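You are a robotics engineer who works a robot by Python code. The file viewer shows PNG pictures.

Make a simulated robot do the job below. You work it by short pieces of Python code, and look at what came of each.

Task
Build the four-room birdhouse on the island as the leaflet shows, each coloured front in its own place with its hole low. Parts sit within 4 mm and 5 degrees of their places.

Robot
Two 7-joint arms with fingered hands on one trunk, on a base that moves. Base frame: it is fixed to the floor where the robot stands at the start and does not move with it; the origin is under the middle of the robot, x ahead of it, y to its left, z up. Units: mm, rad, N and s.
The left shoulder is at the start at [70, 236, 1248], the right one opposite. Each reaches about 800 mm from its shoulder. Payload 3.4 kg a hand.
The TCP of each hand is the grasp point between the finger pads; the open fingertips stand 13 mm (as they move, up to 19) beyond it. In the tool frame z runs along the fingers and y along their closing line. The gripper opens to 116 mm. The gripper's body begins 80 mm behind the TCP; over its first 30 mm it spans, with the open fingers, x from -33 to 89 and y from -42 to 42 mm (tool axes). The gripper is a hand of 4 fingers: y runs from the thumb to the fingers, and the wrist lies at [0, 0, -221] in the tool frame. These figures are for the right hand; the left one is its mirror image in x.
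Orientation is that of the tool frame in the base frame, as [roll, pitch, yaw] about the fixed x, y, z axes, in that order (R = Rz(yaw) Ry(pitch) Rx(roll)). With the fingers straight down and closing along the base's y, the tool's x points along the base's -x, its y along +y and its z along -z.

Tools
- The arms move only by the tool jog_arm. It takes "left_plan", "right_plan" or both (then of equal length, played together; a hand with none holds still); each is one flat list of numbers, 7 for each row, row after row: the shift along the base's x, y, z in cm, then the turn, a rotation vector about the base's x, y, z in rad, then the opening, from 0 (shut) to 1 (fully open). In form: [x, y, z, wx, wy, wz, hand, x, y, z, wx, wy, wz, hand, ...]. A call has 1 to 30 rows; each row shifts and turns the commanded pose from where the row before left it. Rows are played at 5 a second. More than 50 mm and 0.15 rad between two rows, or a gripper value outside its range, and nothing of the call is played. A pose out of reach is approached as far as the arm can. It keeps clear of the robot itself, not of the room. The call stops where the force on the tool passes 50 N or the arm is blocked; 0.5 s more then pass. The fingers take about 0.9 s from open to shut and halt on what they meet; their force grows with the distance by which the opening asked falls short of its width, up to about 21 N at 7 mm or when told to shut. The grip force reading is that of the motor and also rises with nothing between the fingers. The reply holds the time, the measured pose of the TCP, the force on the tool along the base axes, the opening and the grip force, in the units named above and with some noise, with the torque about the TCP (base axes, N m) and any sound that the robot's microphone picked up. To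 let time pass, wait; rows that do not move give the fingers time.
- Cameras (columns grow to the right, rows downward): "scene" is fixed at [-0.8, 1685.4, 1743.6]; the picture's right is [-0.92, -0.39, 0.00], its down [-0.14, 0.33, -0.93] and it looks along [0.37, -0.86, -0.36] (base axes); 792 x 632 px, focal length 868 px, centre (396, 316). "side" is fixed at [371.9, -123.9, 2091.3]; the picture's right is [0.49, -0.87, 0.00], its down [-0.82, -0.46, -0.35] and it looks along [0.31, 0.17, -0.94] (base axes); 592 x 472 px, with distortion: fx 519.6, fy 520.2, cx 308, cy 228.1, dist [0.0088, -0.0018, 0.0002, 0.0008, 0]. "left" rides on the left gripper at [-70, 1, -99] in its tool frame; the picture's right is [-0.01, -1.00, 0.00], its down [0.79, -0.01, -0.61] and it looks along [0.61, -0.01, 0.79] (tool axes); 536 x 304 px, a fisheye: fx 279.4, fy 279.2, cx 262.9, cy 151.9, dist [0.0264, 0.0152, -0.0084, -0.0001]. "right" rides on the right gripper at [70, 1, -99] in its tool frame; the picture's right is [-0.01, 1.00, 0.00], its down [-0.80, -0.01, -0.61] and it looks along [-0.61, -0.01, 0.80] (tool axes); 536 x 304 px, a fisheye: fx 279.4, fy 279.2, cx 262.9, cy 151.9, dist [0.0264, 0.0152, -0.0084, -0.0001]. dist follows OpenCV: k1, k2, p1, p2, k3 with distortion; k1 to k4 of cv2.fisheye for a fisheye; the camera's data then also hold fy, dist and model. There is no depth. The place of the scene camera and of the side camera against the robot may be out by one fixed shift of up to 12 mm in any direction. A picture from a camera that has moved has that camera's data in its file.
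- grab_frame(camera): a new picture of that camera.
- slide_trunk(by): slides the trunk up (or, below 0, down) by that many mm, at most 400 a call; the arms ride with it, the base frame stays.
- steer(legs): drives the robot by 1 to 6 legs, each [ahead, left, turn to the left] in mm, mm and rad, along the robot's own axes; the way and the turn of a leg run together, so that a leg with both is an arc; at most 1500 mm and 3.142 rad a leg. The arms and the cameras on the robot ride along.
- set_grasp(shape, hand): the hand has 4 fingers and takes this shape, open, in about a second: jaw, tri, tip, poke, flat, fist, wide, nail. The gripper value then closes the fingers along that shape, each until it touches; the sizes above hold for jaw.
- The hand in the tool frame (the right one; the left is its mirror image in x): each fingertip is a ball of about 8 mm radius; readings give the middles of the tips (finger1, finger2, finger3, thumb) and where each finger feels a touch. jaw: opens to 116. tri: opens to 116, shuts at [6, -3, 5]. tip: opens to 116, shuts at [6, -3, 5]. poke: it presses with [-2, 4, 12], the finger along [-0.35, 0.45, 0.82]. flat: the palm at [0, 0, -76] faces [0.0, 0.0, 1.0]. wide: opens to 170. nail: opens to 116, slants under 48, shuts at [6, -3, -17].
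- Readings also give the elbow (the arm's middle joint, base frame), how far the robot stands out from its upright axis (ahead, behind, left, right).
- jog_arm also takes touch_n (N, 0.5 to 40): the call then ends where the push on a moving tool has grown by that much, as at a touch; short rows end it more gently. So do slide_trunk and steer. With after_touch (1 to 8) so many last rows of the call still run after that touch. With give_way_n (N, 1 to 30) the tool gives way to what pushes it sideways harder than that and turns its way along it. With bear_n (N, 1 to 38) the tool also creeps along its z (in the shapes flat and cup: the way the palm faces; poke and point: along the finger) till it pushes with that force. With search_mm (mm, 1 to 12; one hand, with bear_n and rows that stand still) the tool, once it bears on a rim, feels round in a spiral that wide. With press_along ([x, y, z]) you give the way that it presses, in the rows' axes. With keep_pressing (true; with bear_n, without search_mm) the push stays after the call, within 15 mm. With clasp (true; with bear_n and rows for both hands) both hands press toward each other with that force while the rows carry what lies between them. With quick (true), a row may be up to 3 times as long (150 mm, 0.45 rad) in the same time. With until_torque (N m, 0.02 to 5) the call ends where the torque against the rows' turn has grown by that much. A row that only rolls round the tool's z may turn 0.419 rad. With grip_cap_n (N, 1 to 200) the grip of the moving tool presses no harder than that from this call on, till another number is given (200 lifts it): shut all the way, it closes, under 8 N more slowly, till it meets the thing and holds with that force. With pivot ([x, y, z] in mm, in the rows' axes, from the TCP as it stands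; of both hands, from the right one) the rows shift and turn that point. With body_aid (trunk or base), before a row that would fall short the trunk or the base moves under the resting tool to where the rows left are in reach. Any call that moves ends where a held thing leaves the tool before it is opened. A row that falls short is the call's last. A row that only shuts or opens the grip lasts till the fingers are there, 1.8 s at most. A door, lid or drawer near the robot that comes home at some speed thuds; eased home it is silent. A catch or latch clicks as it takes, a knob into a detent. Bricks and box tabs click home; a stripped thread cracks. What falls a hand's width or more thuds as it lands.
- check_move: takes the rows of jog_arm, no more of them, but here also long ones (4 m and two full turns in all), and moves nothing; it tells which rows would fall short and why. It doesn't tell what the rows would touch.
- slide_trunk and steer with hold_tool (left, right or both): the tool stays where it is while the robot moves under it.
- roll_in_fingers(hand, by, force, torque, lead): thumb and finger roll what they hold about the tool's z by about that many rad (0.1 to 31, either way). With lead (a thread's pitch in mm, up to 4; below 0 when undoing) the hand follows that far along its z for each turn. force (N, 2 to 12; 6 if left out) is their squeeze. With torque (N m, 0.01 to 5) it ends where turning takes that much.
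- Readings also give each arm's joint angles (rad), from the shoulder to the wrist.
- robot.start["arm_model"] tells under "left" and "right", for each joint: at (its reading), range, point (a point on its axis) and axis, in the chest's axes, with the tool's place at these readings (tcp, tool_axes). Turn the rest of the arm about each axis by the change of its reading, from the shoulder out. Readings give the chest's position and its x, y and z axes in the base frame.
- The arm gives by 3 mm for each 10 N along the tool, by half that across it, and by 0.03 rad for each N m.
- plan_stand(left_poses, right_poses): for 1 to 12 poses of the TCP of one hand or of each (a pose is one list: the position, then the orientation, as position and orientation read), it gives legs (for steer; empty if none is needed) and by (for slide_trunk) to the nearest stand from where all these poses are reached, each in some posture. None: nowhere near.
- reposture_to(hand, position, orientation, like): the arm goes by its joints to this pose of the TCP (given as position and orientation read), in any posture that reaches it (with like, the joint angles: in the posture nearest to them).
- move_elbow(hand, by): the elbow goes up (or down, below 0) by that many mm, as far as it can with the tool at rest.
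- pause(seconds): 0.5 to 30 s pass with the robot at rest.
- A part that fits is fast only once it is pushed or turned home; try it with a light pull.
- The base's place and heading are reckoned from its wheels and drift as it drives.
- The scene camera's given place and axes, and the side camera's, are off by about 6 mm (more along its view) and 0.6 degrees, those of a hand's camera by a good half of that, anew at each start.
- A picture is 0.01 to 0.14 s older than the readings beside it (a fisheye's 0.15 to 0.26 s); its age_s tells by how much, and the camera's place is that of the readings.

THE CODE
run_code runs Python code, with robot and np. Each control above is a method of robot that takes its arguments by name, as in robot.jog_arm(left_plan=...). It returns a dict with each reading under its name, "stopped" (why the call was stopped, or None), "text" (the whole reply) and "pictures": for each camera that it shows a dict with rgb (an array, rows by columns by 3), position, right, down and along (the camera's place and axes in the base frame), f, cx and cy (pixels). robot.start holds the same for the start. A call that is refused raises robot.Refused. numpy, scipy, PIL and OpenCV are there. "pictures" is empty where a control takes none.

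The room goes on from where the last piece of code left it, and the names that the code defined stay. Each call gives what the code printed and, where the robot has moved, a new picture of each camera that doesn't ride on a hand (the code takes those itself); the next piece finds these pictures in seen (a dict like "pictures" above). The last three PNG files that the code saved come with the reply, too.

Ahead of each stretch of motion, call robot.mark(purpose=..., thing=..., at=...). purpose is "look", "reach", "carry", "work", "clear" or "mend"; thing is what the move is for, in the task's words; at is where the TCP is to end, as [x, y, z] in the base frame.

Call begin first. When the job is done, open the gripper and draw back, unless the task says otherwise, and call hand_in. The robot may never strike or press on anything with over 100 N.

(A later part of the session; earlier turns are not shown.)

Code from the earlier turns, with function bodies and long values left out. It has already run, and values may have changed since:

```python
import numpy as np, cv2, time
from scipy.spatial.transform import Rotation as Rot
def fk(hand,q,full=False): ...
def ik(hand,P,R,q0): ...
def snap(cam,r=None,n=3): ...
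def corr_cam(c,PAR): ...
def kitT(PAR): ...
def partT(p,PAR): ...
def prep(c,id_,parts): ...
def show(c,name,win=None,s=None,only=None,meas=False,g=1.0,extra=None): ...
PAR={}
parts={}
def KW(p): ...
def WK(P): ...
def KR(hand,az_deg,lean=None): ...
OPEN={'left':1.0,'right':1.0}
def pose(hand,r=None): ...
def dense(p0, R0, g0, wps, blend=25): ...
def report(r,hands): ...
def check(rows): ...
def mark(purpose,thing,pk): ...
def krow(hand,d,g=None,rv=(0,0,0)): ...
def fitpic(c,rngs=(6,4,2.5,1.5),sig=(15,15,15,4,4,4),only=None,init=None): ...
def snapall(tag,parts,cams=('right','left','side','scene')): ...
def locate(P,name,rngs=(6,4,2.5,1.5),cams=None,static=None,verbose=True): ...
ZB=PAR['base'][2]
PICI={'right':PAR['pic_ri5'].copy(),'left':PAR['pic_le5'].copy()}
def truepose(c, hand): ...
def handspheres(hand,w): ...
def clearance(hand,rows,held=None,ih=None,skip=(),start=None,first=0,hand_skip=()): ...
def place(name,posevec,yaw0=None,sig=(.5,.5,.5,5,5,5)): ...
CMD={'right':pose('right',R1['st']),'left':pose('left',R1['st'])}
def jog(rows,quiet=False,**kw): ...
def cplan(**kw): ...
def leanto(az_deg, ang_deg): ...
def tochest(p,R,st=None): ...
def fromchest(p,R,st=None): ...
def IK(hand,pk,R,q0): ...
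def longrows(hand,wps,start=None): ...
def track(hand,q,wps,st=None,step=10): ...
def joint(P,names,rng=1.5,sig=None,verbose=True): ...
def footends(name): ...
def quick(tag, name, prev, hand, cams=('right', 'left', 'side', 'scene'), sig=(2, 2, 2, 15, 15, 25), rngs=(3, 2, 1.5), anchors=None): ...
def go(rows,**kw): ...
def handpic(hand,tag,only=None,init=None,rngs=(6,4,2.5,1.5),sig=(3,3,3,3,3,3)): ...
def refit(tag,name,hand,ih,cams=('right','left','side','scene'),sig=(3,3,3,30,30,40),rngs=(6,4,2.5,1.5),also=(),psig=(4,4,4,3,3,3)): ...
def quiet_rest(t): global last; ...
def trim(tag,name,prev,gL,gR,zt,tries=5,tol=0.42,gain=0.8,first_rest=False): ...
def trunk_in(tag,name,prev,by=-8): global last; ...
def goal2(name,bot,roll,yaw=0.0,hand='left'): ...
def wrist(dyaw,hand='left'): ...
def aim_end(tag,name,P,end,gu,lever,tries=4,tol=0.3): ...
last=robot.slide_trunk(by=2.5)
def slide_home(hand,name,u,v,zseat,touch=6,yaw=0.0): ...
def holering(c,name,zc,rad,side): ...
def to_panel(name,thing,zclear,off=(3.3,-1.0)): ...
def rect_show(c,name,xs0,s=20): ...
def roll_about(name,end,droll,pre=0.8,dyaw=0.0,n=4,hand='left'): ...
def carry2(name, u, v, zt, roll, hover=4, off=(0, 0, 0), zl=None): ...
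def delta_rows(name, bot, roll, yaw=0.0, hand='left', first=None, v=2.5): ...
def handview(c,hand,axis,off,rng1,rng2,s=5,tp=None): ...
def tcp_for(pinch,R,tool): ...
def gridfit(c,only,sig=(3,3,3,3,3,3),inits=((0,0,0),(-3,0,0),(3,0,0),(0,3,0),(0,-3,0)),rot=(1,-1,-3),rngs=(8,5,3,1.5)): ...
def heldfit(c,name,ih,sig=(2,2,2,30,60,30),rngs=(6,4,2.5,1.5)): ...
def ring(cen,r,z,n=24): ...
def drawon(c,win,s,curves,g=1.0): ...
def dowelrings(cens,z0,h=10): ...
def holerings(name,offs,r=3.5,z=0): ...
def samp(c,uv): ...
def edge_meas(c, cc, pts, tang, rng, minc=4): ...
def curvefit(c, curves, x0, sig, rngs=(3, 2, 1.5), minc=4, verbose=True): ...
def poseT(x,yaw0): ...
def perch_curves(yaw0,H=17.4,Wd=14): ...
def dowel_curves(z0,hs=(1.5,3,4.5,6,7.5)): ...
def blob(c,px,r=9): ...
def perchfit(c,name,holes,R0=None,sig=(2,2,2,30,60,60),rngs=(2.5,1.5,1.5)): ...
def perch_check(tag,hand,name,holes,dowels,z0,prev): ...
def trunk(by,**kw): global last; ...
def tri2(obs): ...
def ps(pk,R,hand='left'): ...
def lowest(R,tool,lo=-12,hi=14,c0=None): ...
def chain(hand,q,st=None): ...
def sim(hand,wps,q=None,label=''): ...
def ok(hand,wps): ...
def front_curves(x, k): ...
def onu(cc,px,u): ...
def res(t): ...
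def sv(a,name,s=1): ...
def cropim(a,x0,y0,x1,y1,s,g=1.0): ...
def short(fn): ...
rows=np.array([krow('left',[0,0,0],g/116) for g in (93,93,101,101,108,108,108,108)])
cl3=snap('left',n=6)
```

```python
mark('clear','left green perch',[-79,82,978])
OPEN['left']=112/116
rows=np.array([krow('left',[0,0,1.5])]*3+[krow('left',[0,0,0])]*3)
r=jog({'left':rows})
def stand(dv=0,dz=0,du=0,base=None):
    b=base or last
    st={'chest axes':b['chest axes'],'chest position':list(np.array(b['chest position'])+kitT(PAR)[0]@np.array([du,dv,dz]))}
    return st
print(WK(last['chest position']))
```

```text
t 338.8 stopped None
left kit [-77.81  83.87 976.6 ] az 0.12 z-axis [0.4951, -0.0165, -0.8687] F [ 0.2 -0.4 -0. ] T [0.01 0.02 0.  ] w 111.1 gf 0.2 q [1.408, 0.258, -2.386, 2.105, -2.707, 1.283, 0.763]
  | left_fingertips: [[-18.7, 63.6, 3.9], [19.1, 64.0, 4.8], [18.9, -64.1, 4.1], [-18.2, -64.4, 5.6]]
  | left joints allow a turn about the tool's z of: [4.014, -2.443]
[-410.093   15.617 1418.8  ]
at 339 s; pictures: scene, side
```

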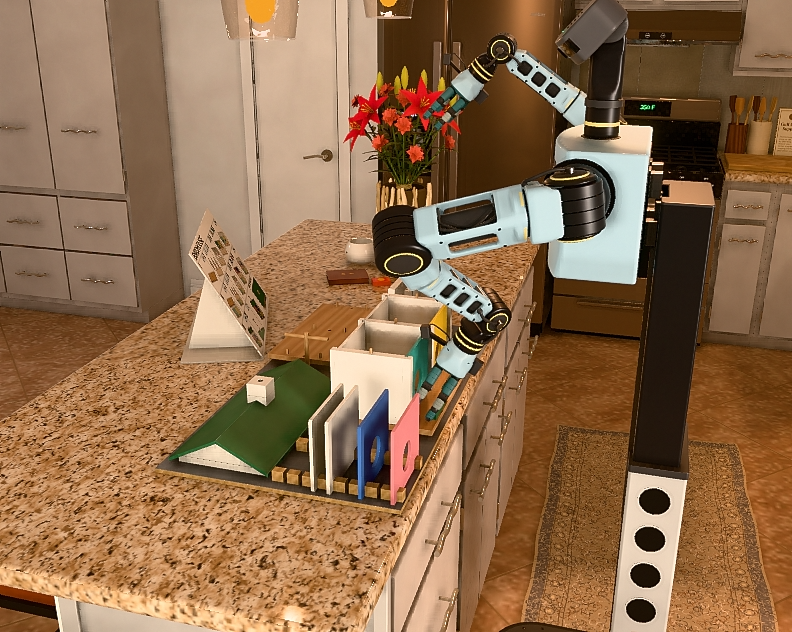

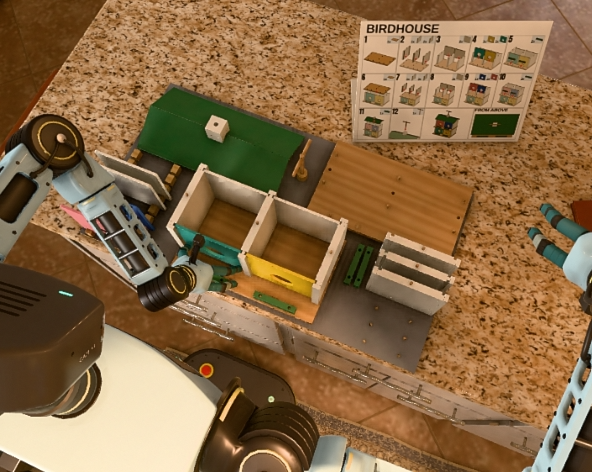

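```python
place('c1',[-95,81.5,ZB+17.4,0,0,0],-np.pi/2); parts['c1'].pop('nofit',None)
Rk=kitT(PAR)[0]
def Rclasp(hand,out=17,fw=5):
    s=1 if hand=='left' else -1
    Ra=Rot.from_rotvec(Rk@leanto(-90*s,out)).as_matrix(); Rb=Rot.from_rotvec(Rk@leanto(0,fw)).as_matrix()
    return Rb@Ra@KR(hand,0)
FL=PAR['floor'].copy(); print(FL,PAR[parts['floor']['dim']],parts['floor'])
OPEN['right']=OPEN['right']
def clasp_tcp(hand,um,vc,zc,gap=0,w=112,out=17,fw=5):
    s=1 if hand=='left' else -1
    R=Rclasp(hand,out,fw)
    return tcp_for([um,vc+s*(175+8+gap),zc],R,[0,w/2+8,4.6]),R
for h in ('left','right'):
    p,R=clasp_tcp(h,224,FL[1],947.3); print(h,p.round(1),(Rk.T@R).round(3))
    for x in (-19,19):
        for y in (64,-64): print('   tip',WK(KW(p)+R@[x,y,4.6]).round(1))
    print('  wrist',WK(KW(p)+R@[0,0,-221]).round(0))
    for dv,dz in ((-250,-170),(-200,-170),(-250,-150)):
        st=stand(dv,dz); sh=chain(h,last[h+'_joint angles'],st)[1]
        print('   ',dv,dz,np.linalg.norm(WK(KW(p)+R@[0,0,-221])-sh).round(0))
pl_,Rl_=clasp_tcp('left',224,FL[1],947.3); pr_,Rr_=clasp_tcp('right',224,FL[1],947.3)
f6=lambda p,R:[float(x) for x in np.r_[KW(p),Rot.from_matrix(R).as_euler('xyz')]]
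print(robot.plan_stand(left_poses=[f6(pl_,Rl_)],right_poses=[f6(pr_,Rr_)]))
```

```text
[ 237.764 -234.683  952.831    1.739    0.       0.   ] [210.    350.     11.122] {'pose': 'floor', 'dim': 'd_board'}
left [ 222.  -111.5  970.3] [[-0.996  0.025  0.083]
 [ 0.     0.956 -0.292]
 [-0.087 -0.291 -0.953]]
   tip [242.9 -51.7 949. ]
   tip [ 239.7 -174.1  986.2]
   tip [205.1 -51.7 945.6]
   tip [ 201.8 -174.1  982.9]
  wrist [ 204.  -47. 1181.]
    -250 -170 551.0
    -200 -170 557.0
    -250 -150 554.0
right [ 222.  -357.8  970.3] [[ 0.996  0.025  0.083]
 [-0.    -0.956  0.292]
 [ 0.087 -0.291 -0.953]]
   tip [ 205.1 -417.7  945.6]
   tip [ 201.8 -295.3  982.9]
   tip [ 242.9 -417.7  949. ]
   tip [ 239.7 -295.3  986.2]
  wrist [ 204. -422. 1181.]
    -250 -170 552.0
    -200 -170 550.0
    -250 -150 555.0
{'stopped': None, 'text': 'legs: None\nby: None', 'legs': None, 'by': None, 'pictures': {}}
at 339 s; pictures: scene, side
```

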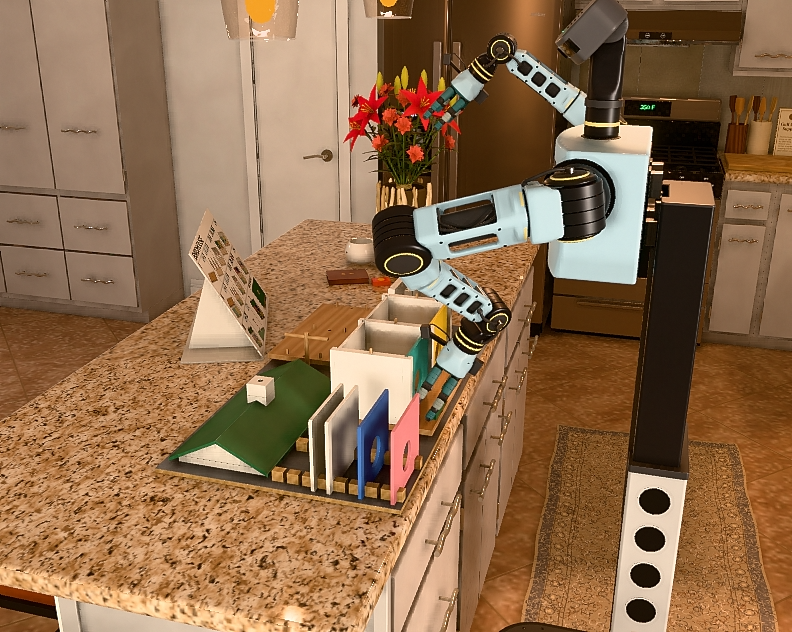

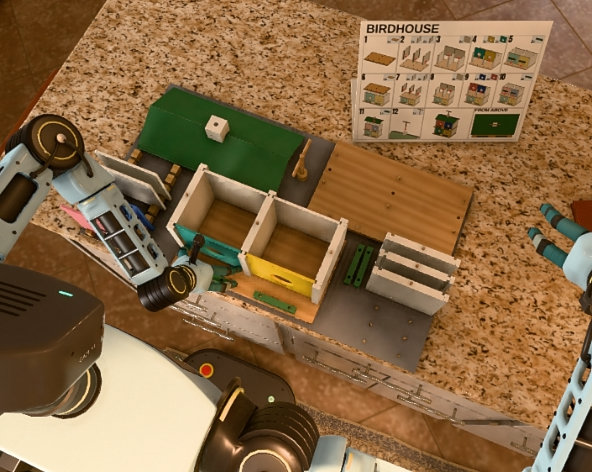

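```python
off=np.array([0,250,170])
Rnow=CMD['left'][1]
wl=[([-98,84,1012],Rnow),([-100,100,1130],Rnow),([-40,125,1165],KR('left',0,leanto(0,18))),(pl_+off+[0,8,25],Rl_)]
wr=[(pr_+off+[0,-8,25],Rr_)]
print(ok('left',wl)); print(ok('right',wr))
qL=sim('left',wl); qR=sim('right',wr)
print(ok('left',wl+[(pl_+off,Rl_)]), ok('right',wr+[(pr_+off,Rr_)]))
rl=longrows('left',wl+[(pl_+off,Rl_)])['left']; 
wr2=[(WK(CMD['right'][0]),CMD['right'][1])]*3+wr+[(pr_+off,Rr_)]
rr=longrows('right',wr2)['right']
print(check({'left':rl,'right':rr})[:600])
# retreat
wl3=[(pl_+off+[-237.8,0,0],Rl_)]; wr3=[(pr_+off+[-237.8,0,0],Rr_)]
sim('left',wl3,qL); sim('right',wr3,qR)
rl=longrows('left',wl+[(pl_+off,Rl_)]+wl3)['left']; rr=longrows('right',wr2+wr3)['right']
print(check({'left':rl,'right':rr})[:600])
```

```text
left hand would fall short: row 2 (row 2: joint 4 at its end (1 is at the shoulder); short by 21.0 mm and 0.0 rad; another posture of the arm reaches the last pose; with 
every row is in reach
 [-98, 84, 1012] q [1.47, 0.28, -2.35, 2.25, -2.66, 1.38, 0.78] err 0.0 elbow [-76.0, 306.0, 1371.0] wrist [-208.0, 87.0, 1204.0]
 [-100, 100, 1130] q [1.86, 0.33, -2.19, 2.5, -2.24, 1.37, 0.74] err 10.0 elbow [-81.0, 319.0, 1479.0] wrist [-200.0, 88.0, 1320.0]
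 [-40, 125, 1165] q [2.04, 0.65, -2.16, 2.38, -1.86, 1.14, 0.19] err 0.0 elbow [-126.0, 398.0, 1510.0] wrist [-108.0, 125.0, 1376.0]
 [222.0, 146.0, 1165.0] q [1.63, 0.37, -1.88, 0.87, -1.1, 1.18, -1.18] err 0.0 elbow [-75.0, 324.0, 1426.0] wrist [204.0, 211.0, 1376.0]
 [222.0, -116.0, 1165.0] q [1.52, 0.38, -1.64, 0.86, -1.32, 1.27, -1.15] err 0.0 elbow [-78.0, -295.0, 1404.0] wrist [204.0, -181.0, 1376.0]
left hand would fall short: row 2 (row 2: joint 4 at its end (1 is at the shoulder); short by 21.0 mm and 0.0 rad; another posture of the arm reaches the last pose; with  every row is in reach
left hand would fall short: row 2 (row 2: joint 4 at its end (1 is at the shoulder); short by 21.0 mm and 0.0 rad; another posture of the arm reaches the last pose; with body_aid the robot looks for a place from which the rows are in reach)
left fingertips at the last pose, as now bent (base frame): [[860.0, 360.0, 1120.0], [822.0, 356.0, 1115.0], [833.0, 234.0, 1154.0], [870.0, 238.0, 1156.0]]
right fingertips at the last pose, as now bent (base frame): [[901.0, 2.0, 1120.0], [863.0, -3.0, 1117.0], [846.0, 115.0, 1151.0], [883.0, 119.0, 1155.0]]
 [-16.0, 138.0, 1140.0] q [1.88, 0.94, -2.14, 2.19, -1.57, 0.9, -0.4] err 0.0 elbow [-163.0, 457.0, 1460.0] wrist [-34.0, 203.0, 1351.0]
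 [-16.0, -108.0, 1140.0] q [1.57, 1.01, -1.8, 2.18, -1.67, 1.08, -0.41] err 0.0 elbow [-173.0, -437.0, 1411.0] wrist [-34.0, -173.0, 1351.0]
left hand would fall short: row 2 (row 2: joint 4 at its end (1 is at the shoulder); short by 21.0 mm and 0.0 rad; another posture of the arm reaches the last pose; with body_aid the robot looks for a place from which the rows are in reach)
left fingertips at the last pose, as now bent (base frame): [[623.0, 333.0, 1120.0], [586.0, 328.0, 1115.0], [597.0, 206.0, 1154.0], [634.0, 210.0, 1156.0]]
right fingertips at the last pose, as now bent (base frame): [[665.0, -26.0, 1120.0], [627.0, -30.0, 1117.0], [610.0, 87.0, 1151.0], [646.0, 92.0, 1155.0]]
at 339 s; pictures: scene, side
```

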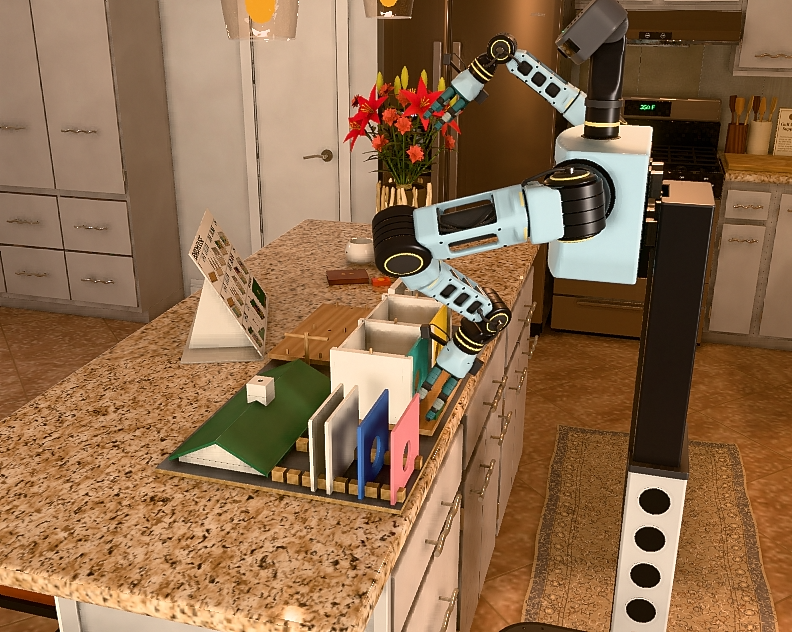

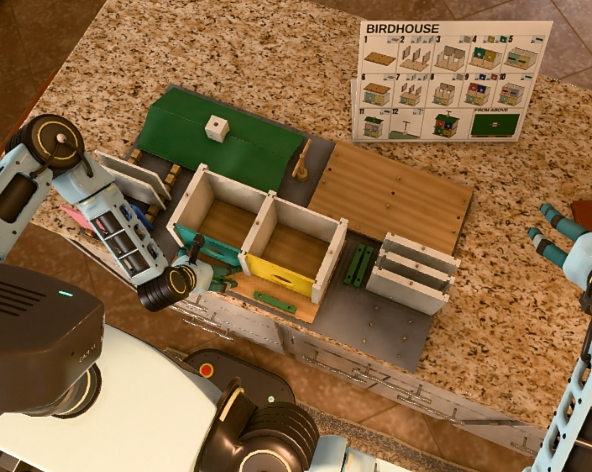

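```python
OPEN['right']=112/116
wl=[([-100,83,1012],Rnow),([-108,80,1062],KR('left',0,leanto(0,17))),([-98,85,1140],KR('left',0,leanto(0,5))),([20,115,1168],KR('left',0,leanto(0,5)+leanto(-90,8))),(pl_+off+[0,8,25],Rl_)]
print(ok('left',wl)); qL=sim('left',wl)
rows=cplan(left=wl,right=wr,blend=30)
print(len(rows['left']),check(rows)[:200])
print(clearance('left',rows['left'],start=CMD['left'])); print(clearance('right',rows['right']))
print(WK(CMD['left'][0]),WK(CMD['right'][0]))
```

```text
every row is in reach
 [-100, 83, 1012] q [1.46, 0.27, -2.35, 2.25, -2.66, 1.39, 0.79] err 0.0 elbow [-76.0, 305.0, 1369.0] wrist [-210.0, 86.0, 1204.0]
 [-108, 80, 1062] q [1.62, 0.39, -2.18, 2.33, -2.25, 1.26, 0.56] err 0.0 elbow [-78.0, 332.0, 1417.0] wrist [-173.0, 80.0, 1274.0]
 [-98, 85, 1140] q [1.8, 0.55, -1.98, 2.32, -1.71, 1.24, 0.2] err 0.0 elbow [-97.0, 371.0, 1465.0] wrist [-117.0, 85.0, 1361.0]
 [20, 115, 1168] q [1.8, 0.74, -1.93, 2.01, -1.54, 1.16, -0.32] err 0.0 elbow [-123.0, 415.0, 1460.0] wrist [1.0, 146.0, 1386.0]
 [222.0, 146.0, 1165.0] q [1.57, 0.38, -1.75, 0.87, -1.21, 1.22, -1.16] err 0.0 elbow [-76.0, 326.0, 1415.0] wrist [204.0, 211.0, 1376.0]
29 left hand would fall short: row 7, 8, 9, 10, 11, 12, 13, 14, 15, 16, 17, 19, 20, 21, 22, 23, 24, 25, 26, 27, 28, 29 (row 7: the arm would meet the robot's body; short by 20.0 mm and 0.0 rad; the last 
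[('hand-w5', -0.3, 0), ('hand-c1', 3.7, 0), ('hand-w4', 4.9, 0), ('hand-p6', 5.2, 0), ('hand-base', 7.7, 0), ('hand-p4', 19.6, 0)]
[]
[-77.147  84.451 976.8  ] [  60. -500. 1440.]
at 339 s; pictures: scene, side
```

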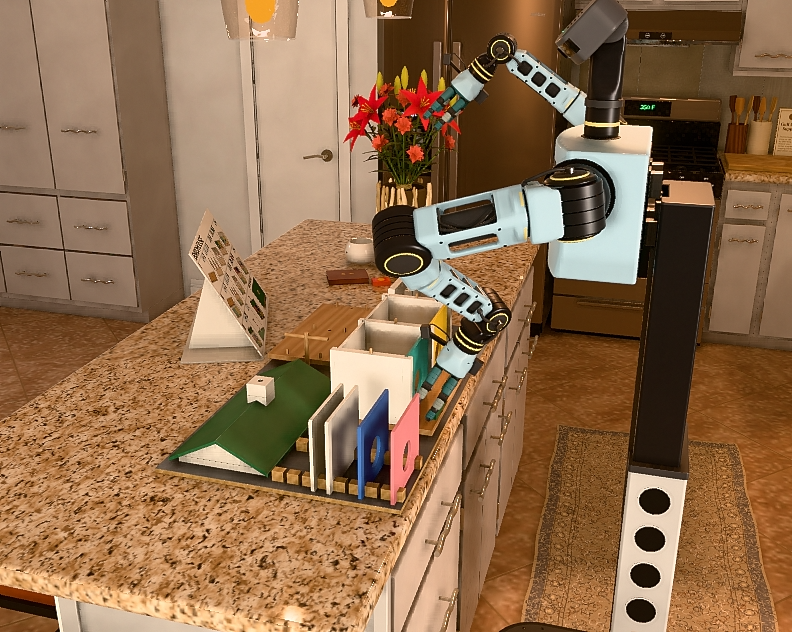

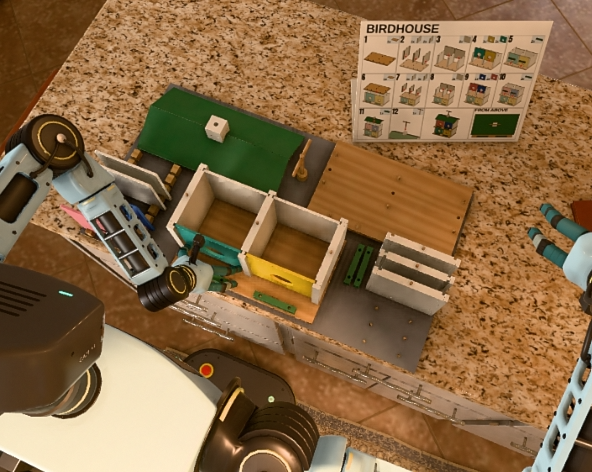

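```python
for cand in range(4):
    w1=[([-90,81,998],25),([-92,81,1003],24),([-88,80,1000],24),([-90,78,1000],23)][cand]
    w2=[([-102,80,1060],12),([-100,80,1060],10),([-98,76,1060],8),([-100,74,1060],8)][cand]
    wl=[(w1[0],KR('left',0,leanto(0,w1[1]))),(w2[0],KR('left',0,leanto(0,w2[1]))),([-92,85,1140],KR('left',0,leanto(0,3))),([20,115,1168],KR('left',0,leanto(0,5)+leanto(-90,8))),(pl_+off+[0,8,25],Rl_)]
    rows=cplan(left=wl,right=wr,blend=30)
    print(len(rows['left']),check(rows)[:200])
    print(clearance('left',rows['left'],start=CMD['left'],first=1))
    if 'every row' in check(rows): break
print(rows['left'][:8].round(2))
```

```text
29 left hand would fall short: row 7, 8, 9, 10, 11, 12, 13, 14, 15, 16, 17, 19, 20, 21, 22, 23, 24, 25, 26, 27, 28, 29 (row 7: the arm would meet the robot's body; short by 10.0 mm and 0.0 rad; the last 
[('hand-c1', 14.5, 1), ('hand-base', 17.6, 1), ('hand-w5', 24.4, 1)]
29 left hand would fall short: row 7, 8, 9, 10, 11, 12, 13, 14, 15, 16, 17, 19, 20, 21, 22, 23, 24, 25, 26, 27, 28 (row 7: the arm would meet the robot's body; short by 10.0 mm and 0.0 rad; the last pose
[('hand-c1', 14.8, 1), ('hand-base', 17.9, 1), ('hand-w5', 24.6, 1)]
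29 left hand would fall short: row 7, 8, 9, 10, 11, 12, 13, 14, 15, 16, 17, 19, 20, 21, 22, 23, 24, 25, 26, 27, 28, 29 (row 7: the arm would meet the robot's body; short by 12.0 mm and 0.0 rad; the last 
[('hand-c1', 14.6, 1), ('hand-base', 18.0, 1), ('hand-w5', 24.8, 1)]
29 left hand would fall short: row 7, 8, 9, 10, 11, 12, 13, 14, 15, 16, 17, 19, 20, 21, 22, 23, 24, 25, 26, 27, 28, 29 (row 7: the arm would meet the robot's body; short by 11.0 mm and 0.0 rad; the last 
[('hand-c1', 14.5, 1), ('hand-base', 18.0, 1), ('hand-w5', 24.7, 1)]
[[-2.01 -0.42  0.07  0.    0.    0.    0.97]
 [-4.02 -0.84  0.14  0.    0.01  0.    0.97]
 [-4.02 -0.84  0.14  0.    0.01  0.    0.97]
 [-4.02 -0.84  0.14  0.    0.01  0.    0.97]
 [-4.02 -0.84  0.14  0.    0.01  0.    0.97]
 [-4.02 -0.84  0.14  0.    0.01  0.    0.97]
 [-4.02 -0.84  0.14  0.    0.01  0.    0.97]
 [-4.02 -0.84  0.14  0.    0.01  0.    0.97]]
at 339 s; pictures: scene, side
```

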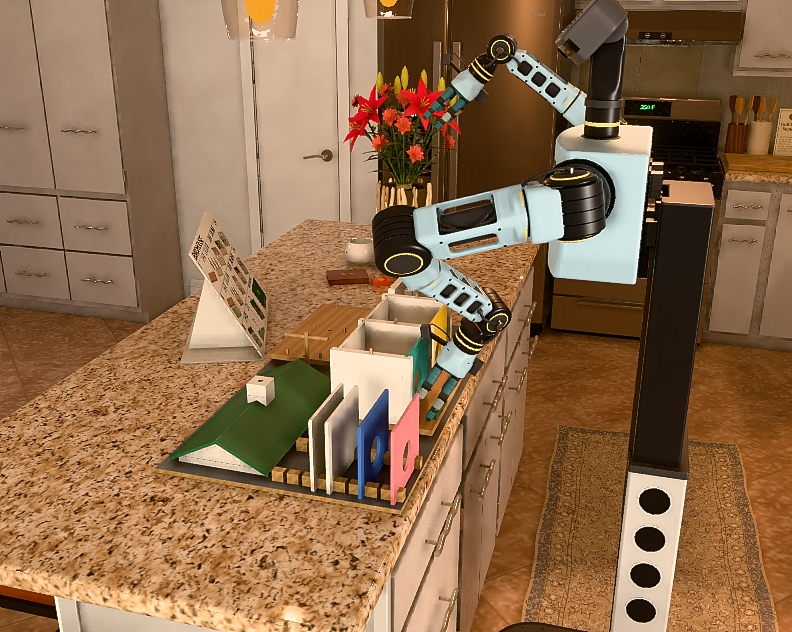

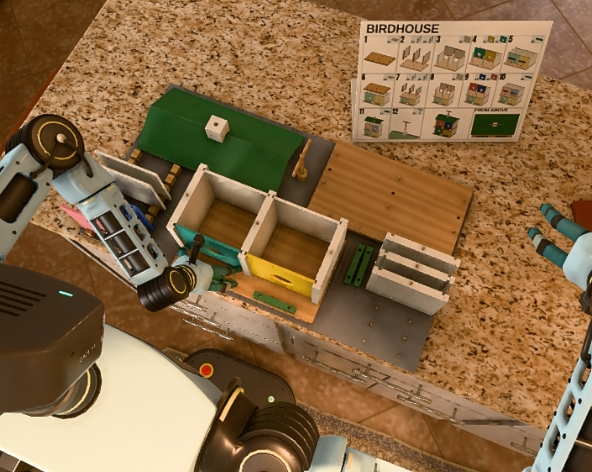

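```python
def kplan(**kw):
    kw=dict(kw)
    for h in ('left','right'):
        if h in kw: kw[h]=[(KW(w[0]),)+tuple(w[1:]) for w in kw[h]]
    return cplan(**kw)
wl=[([-94,81,1005],KR('left',0,leanto(0,26))),([-104,80,1062],KR('left',0,leanto(0,15))),([-96,85,1142],KR('left',0,leanto(0,5))),([20,115,1168],KR('left',0,leanto(0,5)+leanto(-90,8))),(pl_+off+[0,8,25],Rl_)]
rows=kplan(left=wl,right=wr,blend=30)
print(len(rows['left']),check(rows)[:200])
print(clearance('left',rows['left'],start=CMD['left'],first=1)); print(clearance('right',rows['right']))
print((rows['left'][:,:3]@Rk).round(1)[:8])
```

```text
14 every row is in reach
left fingertips at the last pose, as now bent (base frame): [[859.0, 368.0, 1145.0], [821.0, 363.0, 1140.0], [832.0, 242.0, 1179.0], [869.0, 246.0, 1181.0]]
right fingertips at t
[('hand-w5', 5.9, 1), ('hand-w4', 7.0, 1), ('hand-p6', 12.0, 1), ('hand-p4', 21.7, 1), ('hand-c1', 23.7, 1)]
[]
[[-1.  -0.2  1.7]
 [-1.1 -0.2  3.5]
 [-0.4  0.   3.9]
 [ 0.3  0.2  3.9]
 [ 1.5  0.5  3.5]
 [ 3.6  0.9  1.2]
 [ 3.7  1.   0.8]
 [ 3.8  0.9  0.6]]
at 339 s; pictures: scene, side
```

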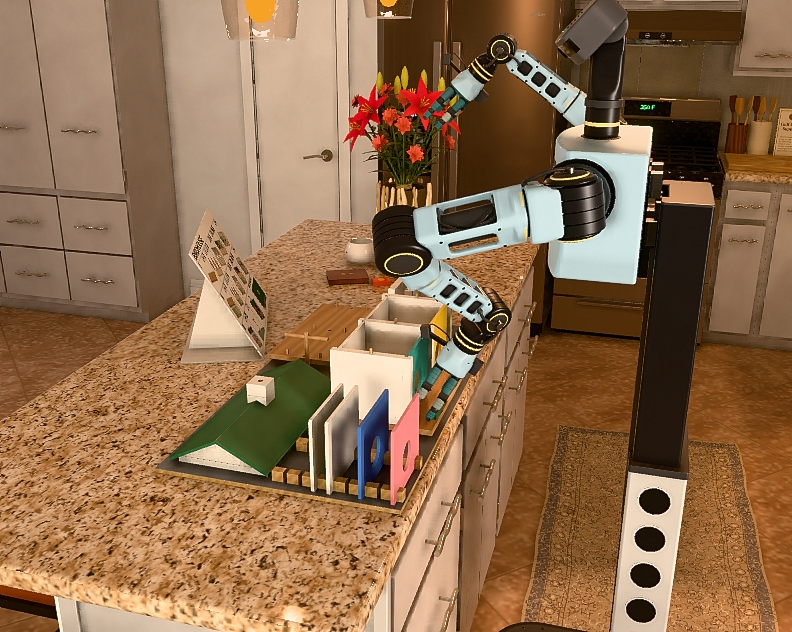

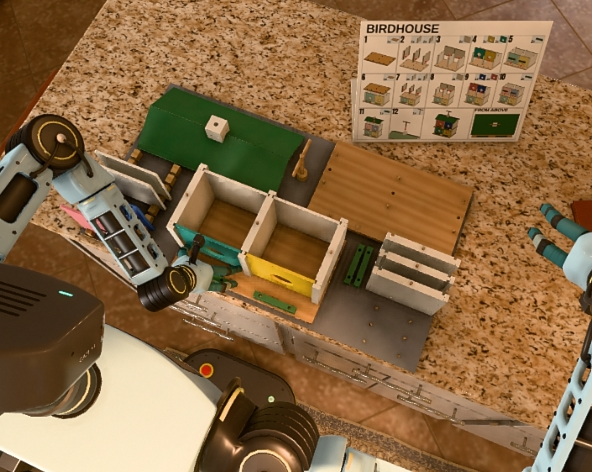

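```python
wl=[([-97,82,1000],KR('left',0,leanto(0,27))),([-108,80,1062],KR('left',0,leanto(0,15))),([-98,85,1145],KR('left',0,leanto(0,5))),([20,115,1168],KR('left',0,leanto(0,5)+leanto(-90,8))),(pl_+off+[0,8,25],Rl_)]
rows=kplan(left=wl,right=wr,blend=30,v=34)
print(len(rows['left']),clearance('left',rows['left'],start=CMD['left'],first=1))
mark('reach','upper floor',pl_+[0,8,25])
r=go(rows)
quiet_rest(0.5)
for fn in (snap,corr_cam,kitT,handpic,truepose,gridfit,fitpic,refit,snapall,locate,quick,prep,joint): short(fn)
```

```text
: set_function_attribute:closure =>guess guess pose + NULL hand () call_function_ex: ; snapall + NULL tag parts cams () =>P cams get_iter: for_iter:to L6 =>cam cam ('left', 'right') contains_op: pop_jump_if_true:to L2 jump_backward:to L1 fitpic + NULL load_fast_load_fast:P, cam [] (6, 4, 2.5, 1.5) psig parts get_iter: load_fast_and_clear:n swap: build_list: swap: get_iter: for_iter:to L5 store_fast_load_fast:n, n name compare_op:bool(!=) pop_jump_if_true:to L4 jump_backward:to L3 n list_append: jump_backward:to L3 end_for: ; swap: =>n PICI .get + NULL|self cam () ('rngs', 'sig', 'only', 'init') call_kw: ; PAR 'pic_' load_fast_load_fast:P, cam [] 'id' [] + [] .copy + NULL|self () PICI cam []= jump_backward:to L1 end_for: ; load_fast_load_fast:hand, P contains_op: pop_jump_if_false:to L7 guess truepose + NULL load_fast_load_fast:P, hand [] hand () call_function_ex: ; print + NULL 'guess' PAR key [] .round + NULL|self 2 () () ; locate + NULL P name rngs ('rngs',) call_kw: ; also to_bool: pop_jump_if_false:to L8 joint + NULL P list + NULL also () name build_list: + () ; print + NULL 'foot' footends + NULL name () .round + NULL|self 2 () .tolist + NULL|self () () ; P ret swap: ; swap: =>n reraise:

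snapall (tag, parts, cams=('right', 'left', 'side', 'scene')) build_map: =>out cams get_iter: for_iter:to L2 =>cam snap + NULL cam () =>c prep + NULL load_fast_load_fast:c, cam 0 2 binary_slice: tag + parts () ; load_fast_load_fast:c, out cam []= jump_backward:to L1 end_for: ; out ret

locate (P, name, rngs=(6, 4, 2.5, 1.5), cams=None, static=None, verbose=True) cams copy: to_bool: pop_jump_if_true:to L1 ; P get_iter: load_fast_and_clear:k swap: build_list: swap: get_iter: for_iter:to L3 store_fast_load_fast:k, P k [] list_append: jump_backward:to L2 end_for: ; =>pics =>k pics 0 [] 'parts' [] name [] 'pose' [] =>pose_ pics get_iter: load_fast_and_clear:c load_fast_and_clear:k load_fast_and_clear:v swap: build_list: swap: get_iter: for_iter:to L8 store_fast_load_fast:c, c 'M' [] .items + NULL|self () get_iter: load_fast_and_clear:k load_fast_and_clear:v swap: build_map: swap: get_iter: for_iter:to L7 unpack_sequence: store_fast_store_fast:k, v load_fast_load_fast:k, name compare_op:bool(!=) pop_jump_if_true:to L6 jump_backward:to L5 load_fast_load_fast:k, v map_add: jump_backward:to L5 end_for: ; swap: =>v =>k list_append: jump_backward:to L4 end_for: ; =>keep =>k =>c =>v rngs get_iter: for_iter:to L20 =>rng zip + NULL load_fast_load_fast:pics, keep () get_iter: for_iter:to L14 unpack_sequence: store_fast_store_fast:c, kp c 'name' [] ('left', 'right') contains_op: pop_jump_if_false:to L11 rng jump_forward:to L12 max + NULL 1.5 min + NULL rng 2.5 () () =>rr measure + NULL c PAR load_fast_load_fast:rr, name build_list: ('only',) call_kw: =>M load_fast_load_fast:rng, rngs -1 [] compare_op:bool(==) pop_jump_if_true:to L13 jump_backward:to L10 M .update + NULL|self kp () ; jump_backward:to L10 end_for: ; rng 3 compare_op:> solve store_attr:plain pose_ build_set: load_fast_load_fast:rng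, rngs -1 [] compare_op:bool(==) pop_jump_if_false:to L17 pics get_iter: load_fast_and_clear:c swap: build_set: swap: get_iter: for_iter:to L16 =>c 'pic_' c 'id' [] + set_add: jump_backward:to L15 end_for: ; swap: =>c jump_forward:to L18 set + NULL () | =>fr solve + NULL pics PAR PRI fr 4 verbose copy: to_bool: pop_jump_if_false:to L19 ; load_fast_load_fast:rng, rngs -1 [] compare_op:== ('free', 'it', 'verbose') call_kw: =>SD 0 solve store_attr:plain jump_backward:to L9 end_for: ; PAR pose_ [] =>a partT + NULL pics 0 [] 'parts' [] name [] PAR () unpack_sequence: =>R =>t_ PAR pics 0 [] 'parts' [] name [] 'dim' [] [] =>d verbose to_bool: pop_jump_if_false:to L23 print + NULL name a .round + NULL|self 2 () 'sd' load_fast_check:SD pose_ [] .round + NULL|self 2 () 'bottom centre' WK + NULL R 0 0 d 2 [] unary_negative: build_list: @ t_ + () .round + NULL|self 2 () pics get_iter: load_fast_and_clear:c swap: build_list: swap: get_iter: for_iter:to L22 store_fast_load_fast:c, c 'name' [] len + NULL c 'M' [] .get + NULL|self name 'w' build_list: build_map: () 'w' [] () build_tuple: list_append: jump_backward:to L21 end_for: ; swap: =>c () ; a ret swap: ; swap: =>k reraise: swap: ; swap: =>v =>k reraise: swap: ; swap: =>v =>k =>c reraise: swap: ; swap: =>c reraise: swap: ; swap: =>c reraise:

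quick (tag, name, prev, hand, cams=('right', 'left', 'side', 'scene'), sig=(2, 2, 2, 15, 15, 25), rngs=(3, 2, 1.5), anchors=None) ih_read + NULL load_fast_load_fast:prev, hand name () =>ih pose + NULL hand () unpack_sequence: store_fast_store_fast:p, R load_fast_load_fast:R, ih 0 [] @ store_fast_load_fast:Rw, R ih 1 [] @ p + =>tw kitT + NULL PAR () 0 [] .T Rw @ Rot .from_euler + NULL|self 'z' parts name [] .get + NULL|self 'yaw0' 0 () unary_negative: () .as_matrix + NULL|self () @ =>Rl Rot .from_matrix + NULL|self Rl () .as_rotvec + NULL|self () 1000.0 * =>rv name '_' + tag + =>key setp + NULL key np .r_ WK + NULL tw () rv 2 [] rv 0 [] rv 1 [] build_tuple: [] sig () ; dict + NULL parts name [] key ('pose',) call_kw: parts name []= print + NULL 'predicted foot' footends + NULL name () .round + NULL|self 2 () .tolist + NULL|self () () ; snapall + NULL tag parts cams () =>P cams get_iter: for_iter:to L7 =>cam cam ('left', 'right') contains_op: pop_jump_if_true:to L2 jump_backward:to L1 fitpic + NULL P cam [] (3, 1.5) (6, 6, 6, 3, 3, 3) anchors copy: to_bool: pop_jump_if_true:to L6 ; parts get_iter: load_fast_and_clear:n swap: build_list: swap: get_iter: for_iter:to L5 =>n n name compare_op:bool(!=) pop_jump_if_true:to L4 jump_backward:to L3 n list_append: jump_backward:to L3 end_for: ; swap: =>n PICI .get + NULL|self cam () ('rngs', 'sig', 'only', 'init') call_kw: ; PAR 'pic_' P cam [] 'id' [] + [] .copy + NULL|self () PICI cam []= jump_backward:to L1 end_for: ; locate + NULL P load_fast_load_fast:name, rngs ('rngs',) call_kw: ; print + NULL 'foot' footends + NULL name () .round + NULL|self 2 () .tolist + NULL|self () () ; P ret swap: ; swap: =>n reraise:

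prep (c, id_, parts) 0 ('spline_filter',) import_name:scipy.ndimage import_from:spline_filter =>spline_filter ; load_fast_load_fast:id_, c 'id' []= copy .deepcopy parts () c 'parts' []= range + NULL 3 () get_iter: load_fast_and_clear:ch swap: build_list: swap: get_iter: for_iter:to L2 store_fast_load_fast:ch, spline_filter c 'flt' [] Ellipsis ch build_tuple: [] .astype + NULL|self np .float64 () 3 () list_append: jump_backward:to L1 end_for: ; swap: =>ch c 'spl' []= c .setdefault + NULL|self 'pts' build_list: () ; build_map: c 'M' []= c ret swap: ; swap: =>ch reraise:

joint (P, names, rng=1.5, sig=None, verbose=True) list + NULL P .values + NULL|self () () =>pics pics get_iter: for_iter:to L5 =>c dict + NULL c 'M' [] () =>keep measure + NULL c PAR load_fast_load_fast:rng, names ('only',) call_kw: store_fast_load_fast:M, keep .items + NULL|self () get_iter: load_fast_and_clear:k load_fast_and_clear:v swap: build_map: swap: get_iter: for_iter:to L4 unpack_sequence: store_fast_store_fast:k, v load_fast_load_fast:k, names contains_op: pop_jump_if_true:to L3 jump_backward:to L2 load_fast_load_fast:k, v map_add: jump_backward:to L2 end_for: ; =>keep =>k =>v M .update + NULL|self keep () ; jump_backward:to L1 end_for: ; names get_iter: load_fast_and_clear:n swap: build_set: swap: get_iter: for_iter:to L7 store_fast_load_fast:n, pics 0 [] 'parts' [] n [] 'pose' [] set_add: jump_backward:to L6 end_for: ; swap: =>n pics get_iter: load_fast_and_clear:c swap: build_set: swap: get_iter: for_iter:to L9 =>c 'pic_' c 'id' [] + set_add: jump_backward:to L8 end_for: ; swap: =>c | =>fr solve + NULL pics PAR PRI fr 4 verbose ('free', 'it', 'verbose') call_kw: =>SD names get_iter: for_iter:to L11 =>n pics 0 [] 'parts' [] n [] 'pose' [] =>k print + NULL n PAR k [] .round + NULL|self 2 () load_fast_load_fast:SD,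 k [] .round + NULL|self 2 () () ; jump_backward:to L10 end_for: ; return_const:None swap: ; swap: =>v =>k reraise: swap: ; swap: =>n reraise: swap: ; swap: =>c reraise:
at 344 s; pictures: scene, side
```

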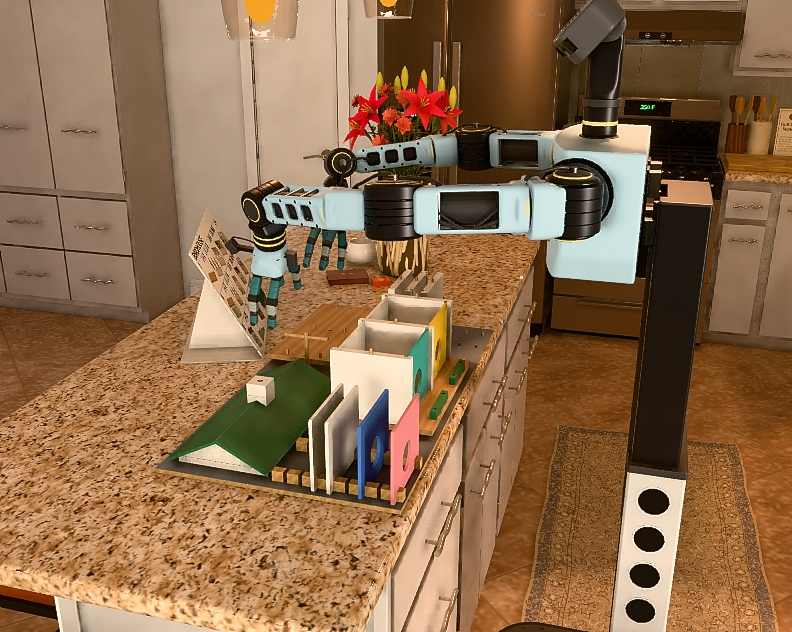

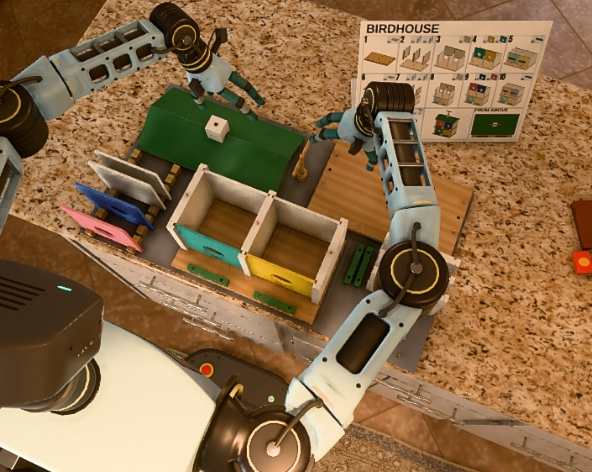

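```python
report(last,('left','right'))
for fn in (snap,corr_cam,kitT,handpic,truepose,fitpic,KW,WK,pose,partT): short(fn)
print(PICI)
print({k:v['pose'] for k,v in parts.items()})
```

```text
t 344.0 stopped None
left kit [ 219.74  144.4  1165.7 ] az 0.29 z-axis [0.0874, -0.2937, -0.9519] F [0.2 0.1 0.1] T [ 0.01 -0.01  0.02] w 111.1 gf 0.2 q [1.566, 0.407, -1.723, 0.937, -1.262, 1.218, -1.108]
right kit [ 220.01 -114.89 1165.1 ] az 0.20 z-axis [0.086, 0.2897, -0.9532] F [ 0.   0.  -0.2] T [ 0.01  0.01 -0.01] w 111.8 gf 0.1 q [1.513, 0.412, -1.616, 0.929, -1.351, 1.264, -1.119]
  | left_fingertips: [[-18.7, 63.6, 3.9], [19.1, 64.0, 4.8], [18.9, -64.1, 4.1], [-18.2, -64.4, 5.6]]
  | right_fingertips: [[18.9, 63.9, 3.9], [-19.9, 63.8, 4.1], [-18.9, -64.2, 4.4], [18.2, -64.5, 5.0]]
snap (cam, r=None, n=3) avg + NULL load_fast_load_fast:cam, n () unpack_sequence: store_fast_store_fast:q, _ load_fast_load_fast:cam, q 'name' []= r copy: to_bool: pop_jump_if_true:to L1 ; last .items + NULL|self () get_iter: load_fast_and_clear:k load_fast_and_clear:v swap: build_map: swap: get_iter: for_iter:to L4 unpack_sequence: store_fast_store_fast:k, v k ('pictures', 'text') contains_op: pop_jump_if_true:to L3 jump_backward:to L2 load_fast_load_fast:k, v map_add: jump_backward:to L2 end_for: ; swap: =>v =>k q 'st' []= q ret swap: ; swap: =>v =>k reraise:

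corr_cam (c, PAR) PAR 'cam_' c 'name' [] + [] .copy + NULL|self () =>d 'id' c contains_op: pop_jump_if_false:to L1 'pic_' c 'id' [] + PAR contains_op: pop_jump_if_false:to L1 load_fast_load_fast:d, PAR 'pic_' c 'id' [] + [] + =>d camR + NULL c () store_fast_load_fast:R, c .items + NULL|self () get_iter: load_fast_and_clear:k load_fast_and_clear:v swap: build_map: swap: get_iter: for_iter:to L3 unpack_sequence: store_fast_store_fast:k, v load_fast_load_fast:k, v map_add: jump_backward:to L2 end_for: ; =>q =>k =>v Rot .from_rotvec + NULL|self d None 3 binary_slice: 0.001 * () .as_matrix + NULL|self () .T R @ =>Rn Rn unpack_sequence: q 'right' []= q 'down' []= q 'along' []= np .array + NULL|self c 'position' [] () d 3 6 binary_slice: R @ + q 'position' []= 'f_' c 'name' [] + PAR contains_op: pop_jump_if_false:to L4 1 PAR 'f_' c 'name' [] + [] 0 [] 0.001 * + store_fast_load_fast:s, c 'f' [] s * q 'f' []= c .get + NULL|self 'fy' c 'f' [] () s * q 'fy' []= q ret swap: ; swap: =>v =>k reraise:

kitT (PAR) PAR 'kit' [] =>k Rot .from_euler + NULL|self 'z' k 3 [] 0.001 * () .as_matrix + NULL|self () np .array + NULL|self k 0 [] k 1 [] k 2 [] build_list: () build_tuple: ret

handpic (hand, tag, only=None, init=None, rngs=(6, 4, 2.5, 1.5), sig=(3, 3, 3, 3, 3, 3)) snap + NULL hand () =>c prep + NULL load_fast_load_fast:c, hand None 2 binary_slice: tag + parts () ; fitpic + NULL load_fast_load_fast:c, rngs load_fast_load_fast:sig, only init ('rngs', 'sig', 'only', 'init') call_kw: ; truepose + NULL load_fast_load_fast:c, hand () unpack_sequence: store_fast_store_fast:p, R kitT + NULL PAR () 0 [] .T R @ store_fast_load_fast:Rl, Rl None None build_slice: 0 build_tuple: [] hand 'right' compare_op:bool(==) pop_jump_if_false:to L1 1 jump_forward:to L2 -1 * =>cam print + NULL 'true' WK + NULL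 p () .round + NULL|self 2 () 'az %.2f' np .degrees + NULL|self np .arctan2 + NULL|self cam 1 [] cam 0 [] () () % Rl None None build_slice: 2 build_tuple: [] .round + NULL|self 4 () 'offset' WK + NULL p () WK + NULL pose + NULL hand () 0 [] () - .round + NULL|self 2 () () ; c ret

truepose (c, hand) pose + NULL load_fast_load_fast:hand, c 'st' [] () unpack_sequence: store_fast_store_fast:p, R dict + NULL PAR () store_fast_load_fast:P2, P2 .pop + NULL|self 'pic_' c 'id' [] + None () ; corr_cam + NULL load_fast_load_fast:c, P2 () =>c0 corr_cam + NULL c PAR () =>c1 camR + NULL c1 () .T camR + NULL c0 () @ =>dR c1 'position' [] load_fast_load_fast:dR, p c0 'position' [] - @ + load_fast_load_fast:dR, R @ build_tuple: ret

fitpic (c, rngs=(6, 4, 2.5, 1.5), sig=(15, 15, 15, 4, 4, 4), only=None, init=None) setp + NULL 'pic_' c 'id' [] + 0 build_list: 6 * sig () ; init pop_jump_if_none:to L1 init PAR 'pic_' c 'id' [] + [] None None store_slice: rngs get_iter: for_iter:to L3 =>rng measure + NULL c PAR load_fast_load_fast:rng, only ('only',) call_kw: ; rng 3 compare_op:> solve store_attr:plain solve + NULL c build_list: PAR PRI 'pic_' c 'id' [] + build_set: 3 load_fast_load_fast:rng, rngs -1 [] compare_op:== ('free', 'it', 'verbose') call_kw: =>SD 0 solve store_attr:plain jump_backward:to L2 end_for: ; print + NULL c 'id' [] PAR 'pic_' c 'id' [] + [] .round + NULL|self 2 () load_fast_check:SD 'pic_' c 'id' [] + [] .round + NULL|self 2 () () ; return_const:None

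KW (p) kitT + NULL PAR () unpack_sequence: store_fast_store_fast:R, t R np .array + NULL|self p float () @ t + ret

WK (P) kitT + NULL PAR () unpack_sequence: store_fast_store_fast:R, t np .array + NULL|self P float () t - R @ ret

pose (hand, r=None) r copy: to_bool: pop_jump_if_true:to L1 ; last =>r np .array + NULL|self load_fast_load_fast:r, hand '_position' + [] float () eul + NULL load_fast_load_fast:r, hand '_orientation' + [] () build_tuple: ret

partT (p, PAR) kitT + NULL PAR () unpack_sequence: store_fast_store_fast:Rk_, tk load_fast_load_fast:PAR, p 'pose' [] [] =>a Rot .from_rotvec + NULL|self a 4 [] 0.001 * a 5 [] 0.001 * 0 build_list: () .as_matrix + NULL|self () Rot .from_euler + NULL|self 'z' p .get + NULL|self 'yaw0' 0 () a 3 [] 0.001 * + () .as_matrix + NULL|self () @ =>R load_fast_load_fast:Rk_, R @ load_fast_load_fast:Rk_, a None 3 binary_slice: @ tk + build_tuple: ret

{'right': array([ 1.09 ,  1.923, -0.184,  0.206, -0.635, -0.867]), 'left': array([-2.451,  3.432, -4.628, -1.892, -3.086, -2.171])}
{'base': 'base', 'floor': 'floor', 'w0': 'w0', 'w1': 'w1', 'w2': 'w2', 'w3': 'w3_f55', 'w4': 'w4_f50', 'w5': 'w5f', 'p0': 'p0_f74', 'p1': 'p1_f157', 'p2': 'p2', 'p3': 'p3', 'p4': 'p4_f193', 'p5': 'p5', 'p6': 'p6_f208', 'p7': 'p7', 'c1': 'c1_f266', 'c2': 'c2_f254', 'c3': 'c3', 'c4': 'c4', 'chim': 'chim', 'roofb': 'roofb', 'roofc': 'roofc', 'vbar': 'vbar', 'vstem': 'vstem', 'vhold': 'vhold'}
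at 344 s; pictures: none, as the robot has not moved
```

```python
cL=handpic('left','84',init=PICI['left']*0.5,rngs=(8,5,3,1.5),sig=(4,4,4,4,4,4)); cR=handpic('right','84',init=PICI['right'],rngs=(8,5,3,1.5),sig=(4,4,4,4,4,4))
show(cL,'a.png',s=2.5); show(cR,'b.png',s=2.5)
print({k:PAR[k] for k in PAR if k.startswith('cam_') or k.startswith('f_')})
```

```text
res [('le84', 747, 0.35)]
le84 [ 1.4   0.99 -4.39 -2.23  0.43  0.45] [0.77 0.44 0.27 0.17 0.25 0.1 ]
true [ 219.33  146.39 1164.85] az 0.54 [ 0.089 -0.292 -0.952] offset [-0.41  1.98 -0.85]
res [('ri84', 573, 0.35)]
ri84 [-2.13  0.86  1.62 -1.99  1.03  1.54] [0.8  0.51 0.25 0.19 0.25 0.13]
true [ 218.05 -112.95 1165.04] az 0.20 [ 0.084  0.288 -0.954] offset [-1.96  1.94 -0.06]
{'cam_side': array([-4.344,  2.21 , -4.686, 13.84 , -0.582, -0.494]), 'cam_scene': array([ 2.928, -0.151, -4.843,  1.319,  0.302, 15.709]), 'cam_right': array([-2.845,  0.496,  1.789,  1.548,  1.047,  0.246]), 'cam_left': array([-10.101,   9.092,   1.511,  -3.691,   1.773,  -1.443])}
at 344 s; pictures: a.png, b.png
```

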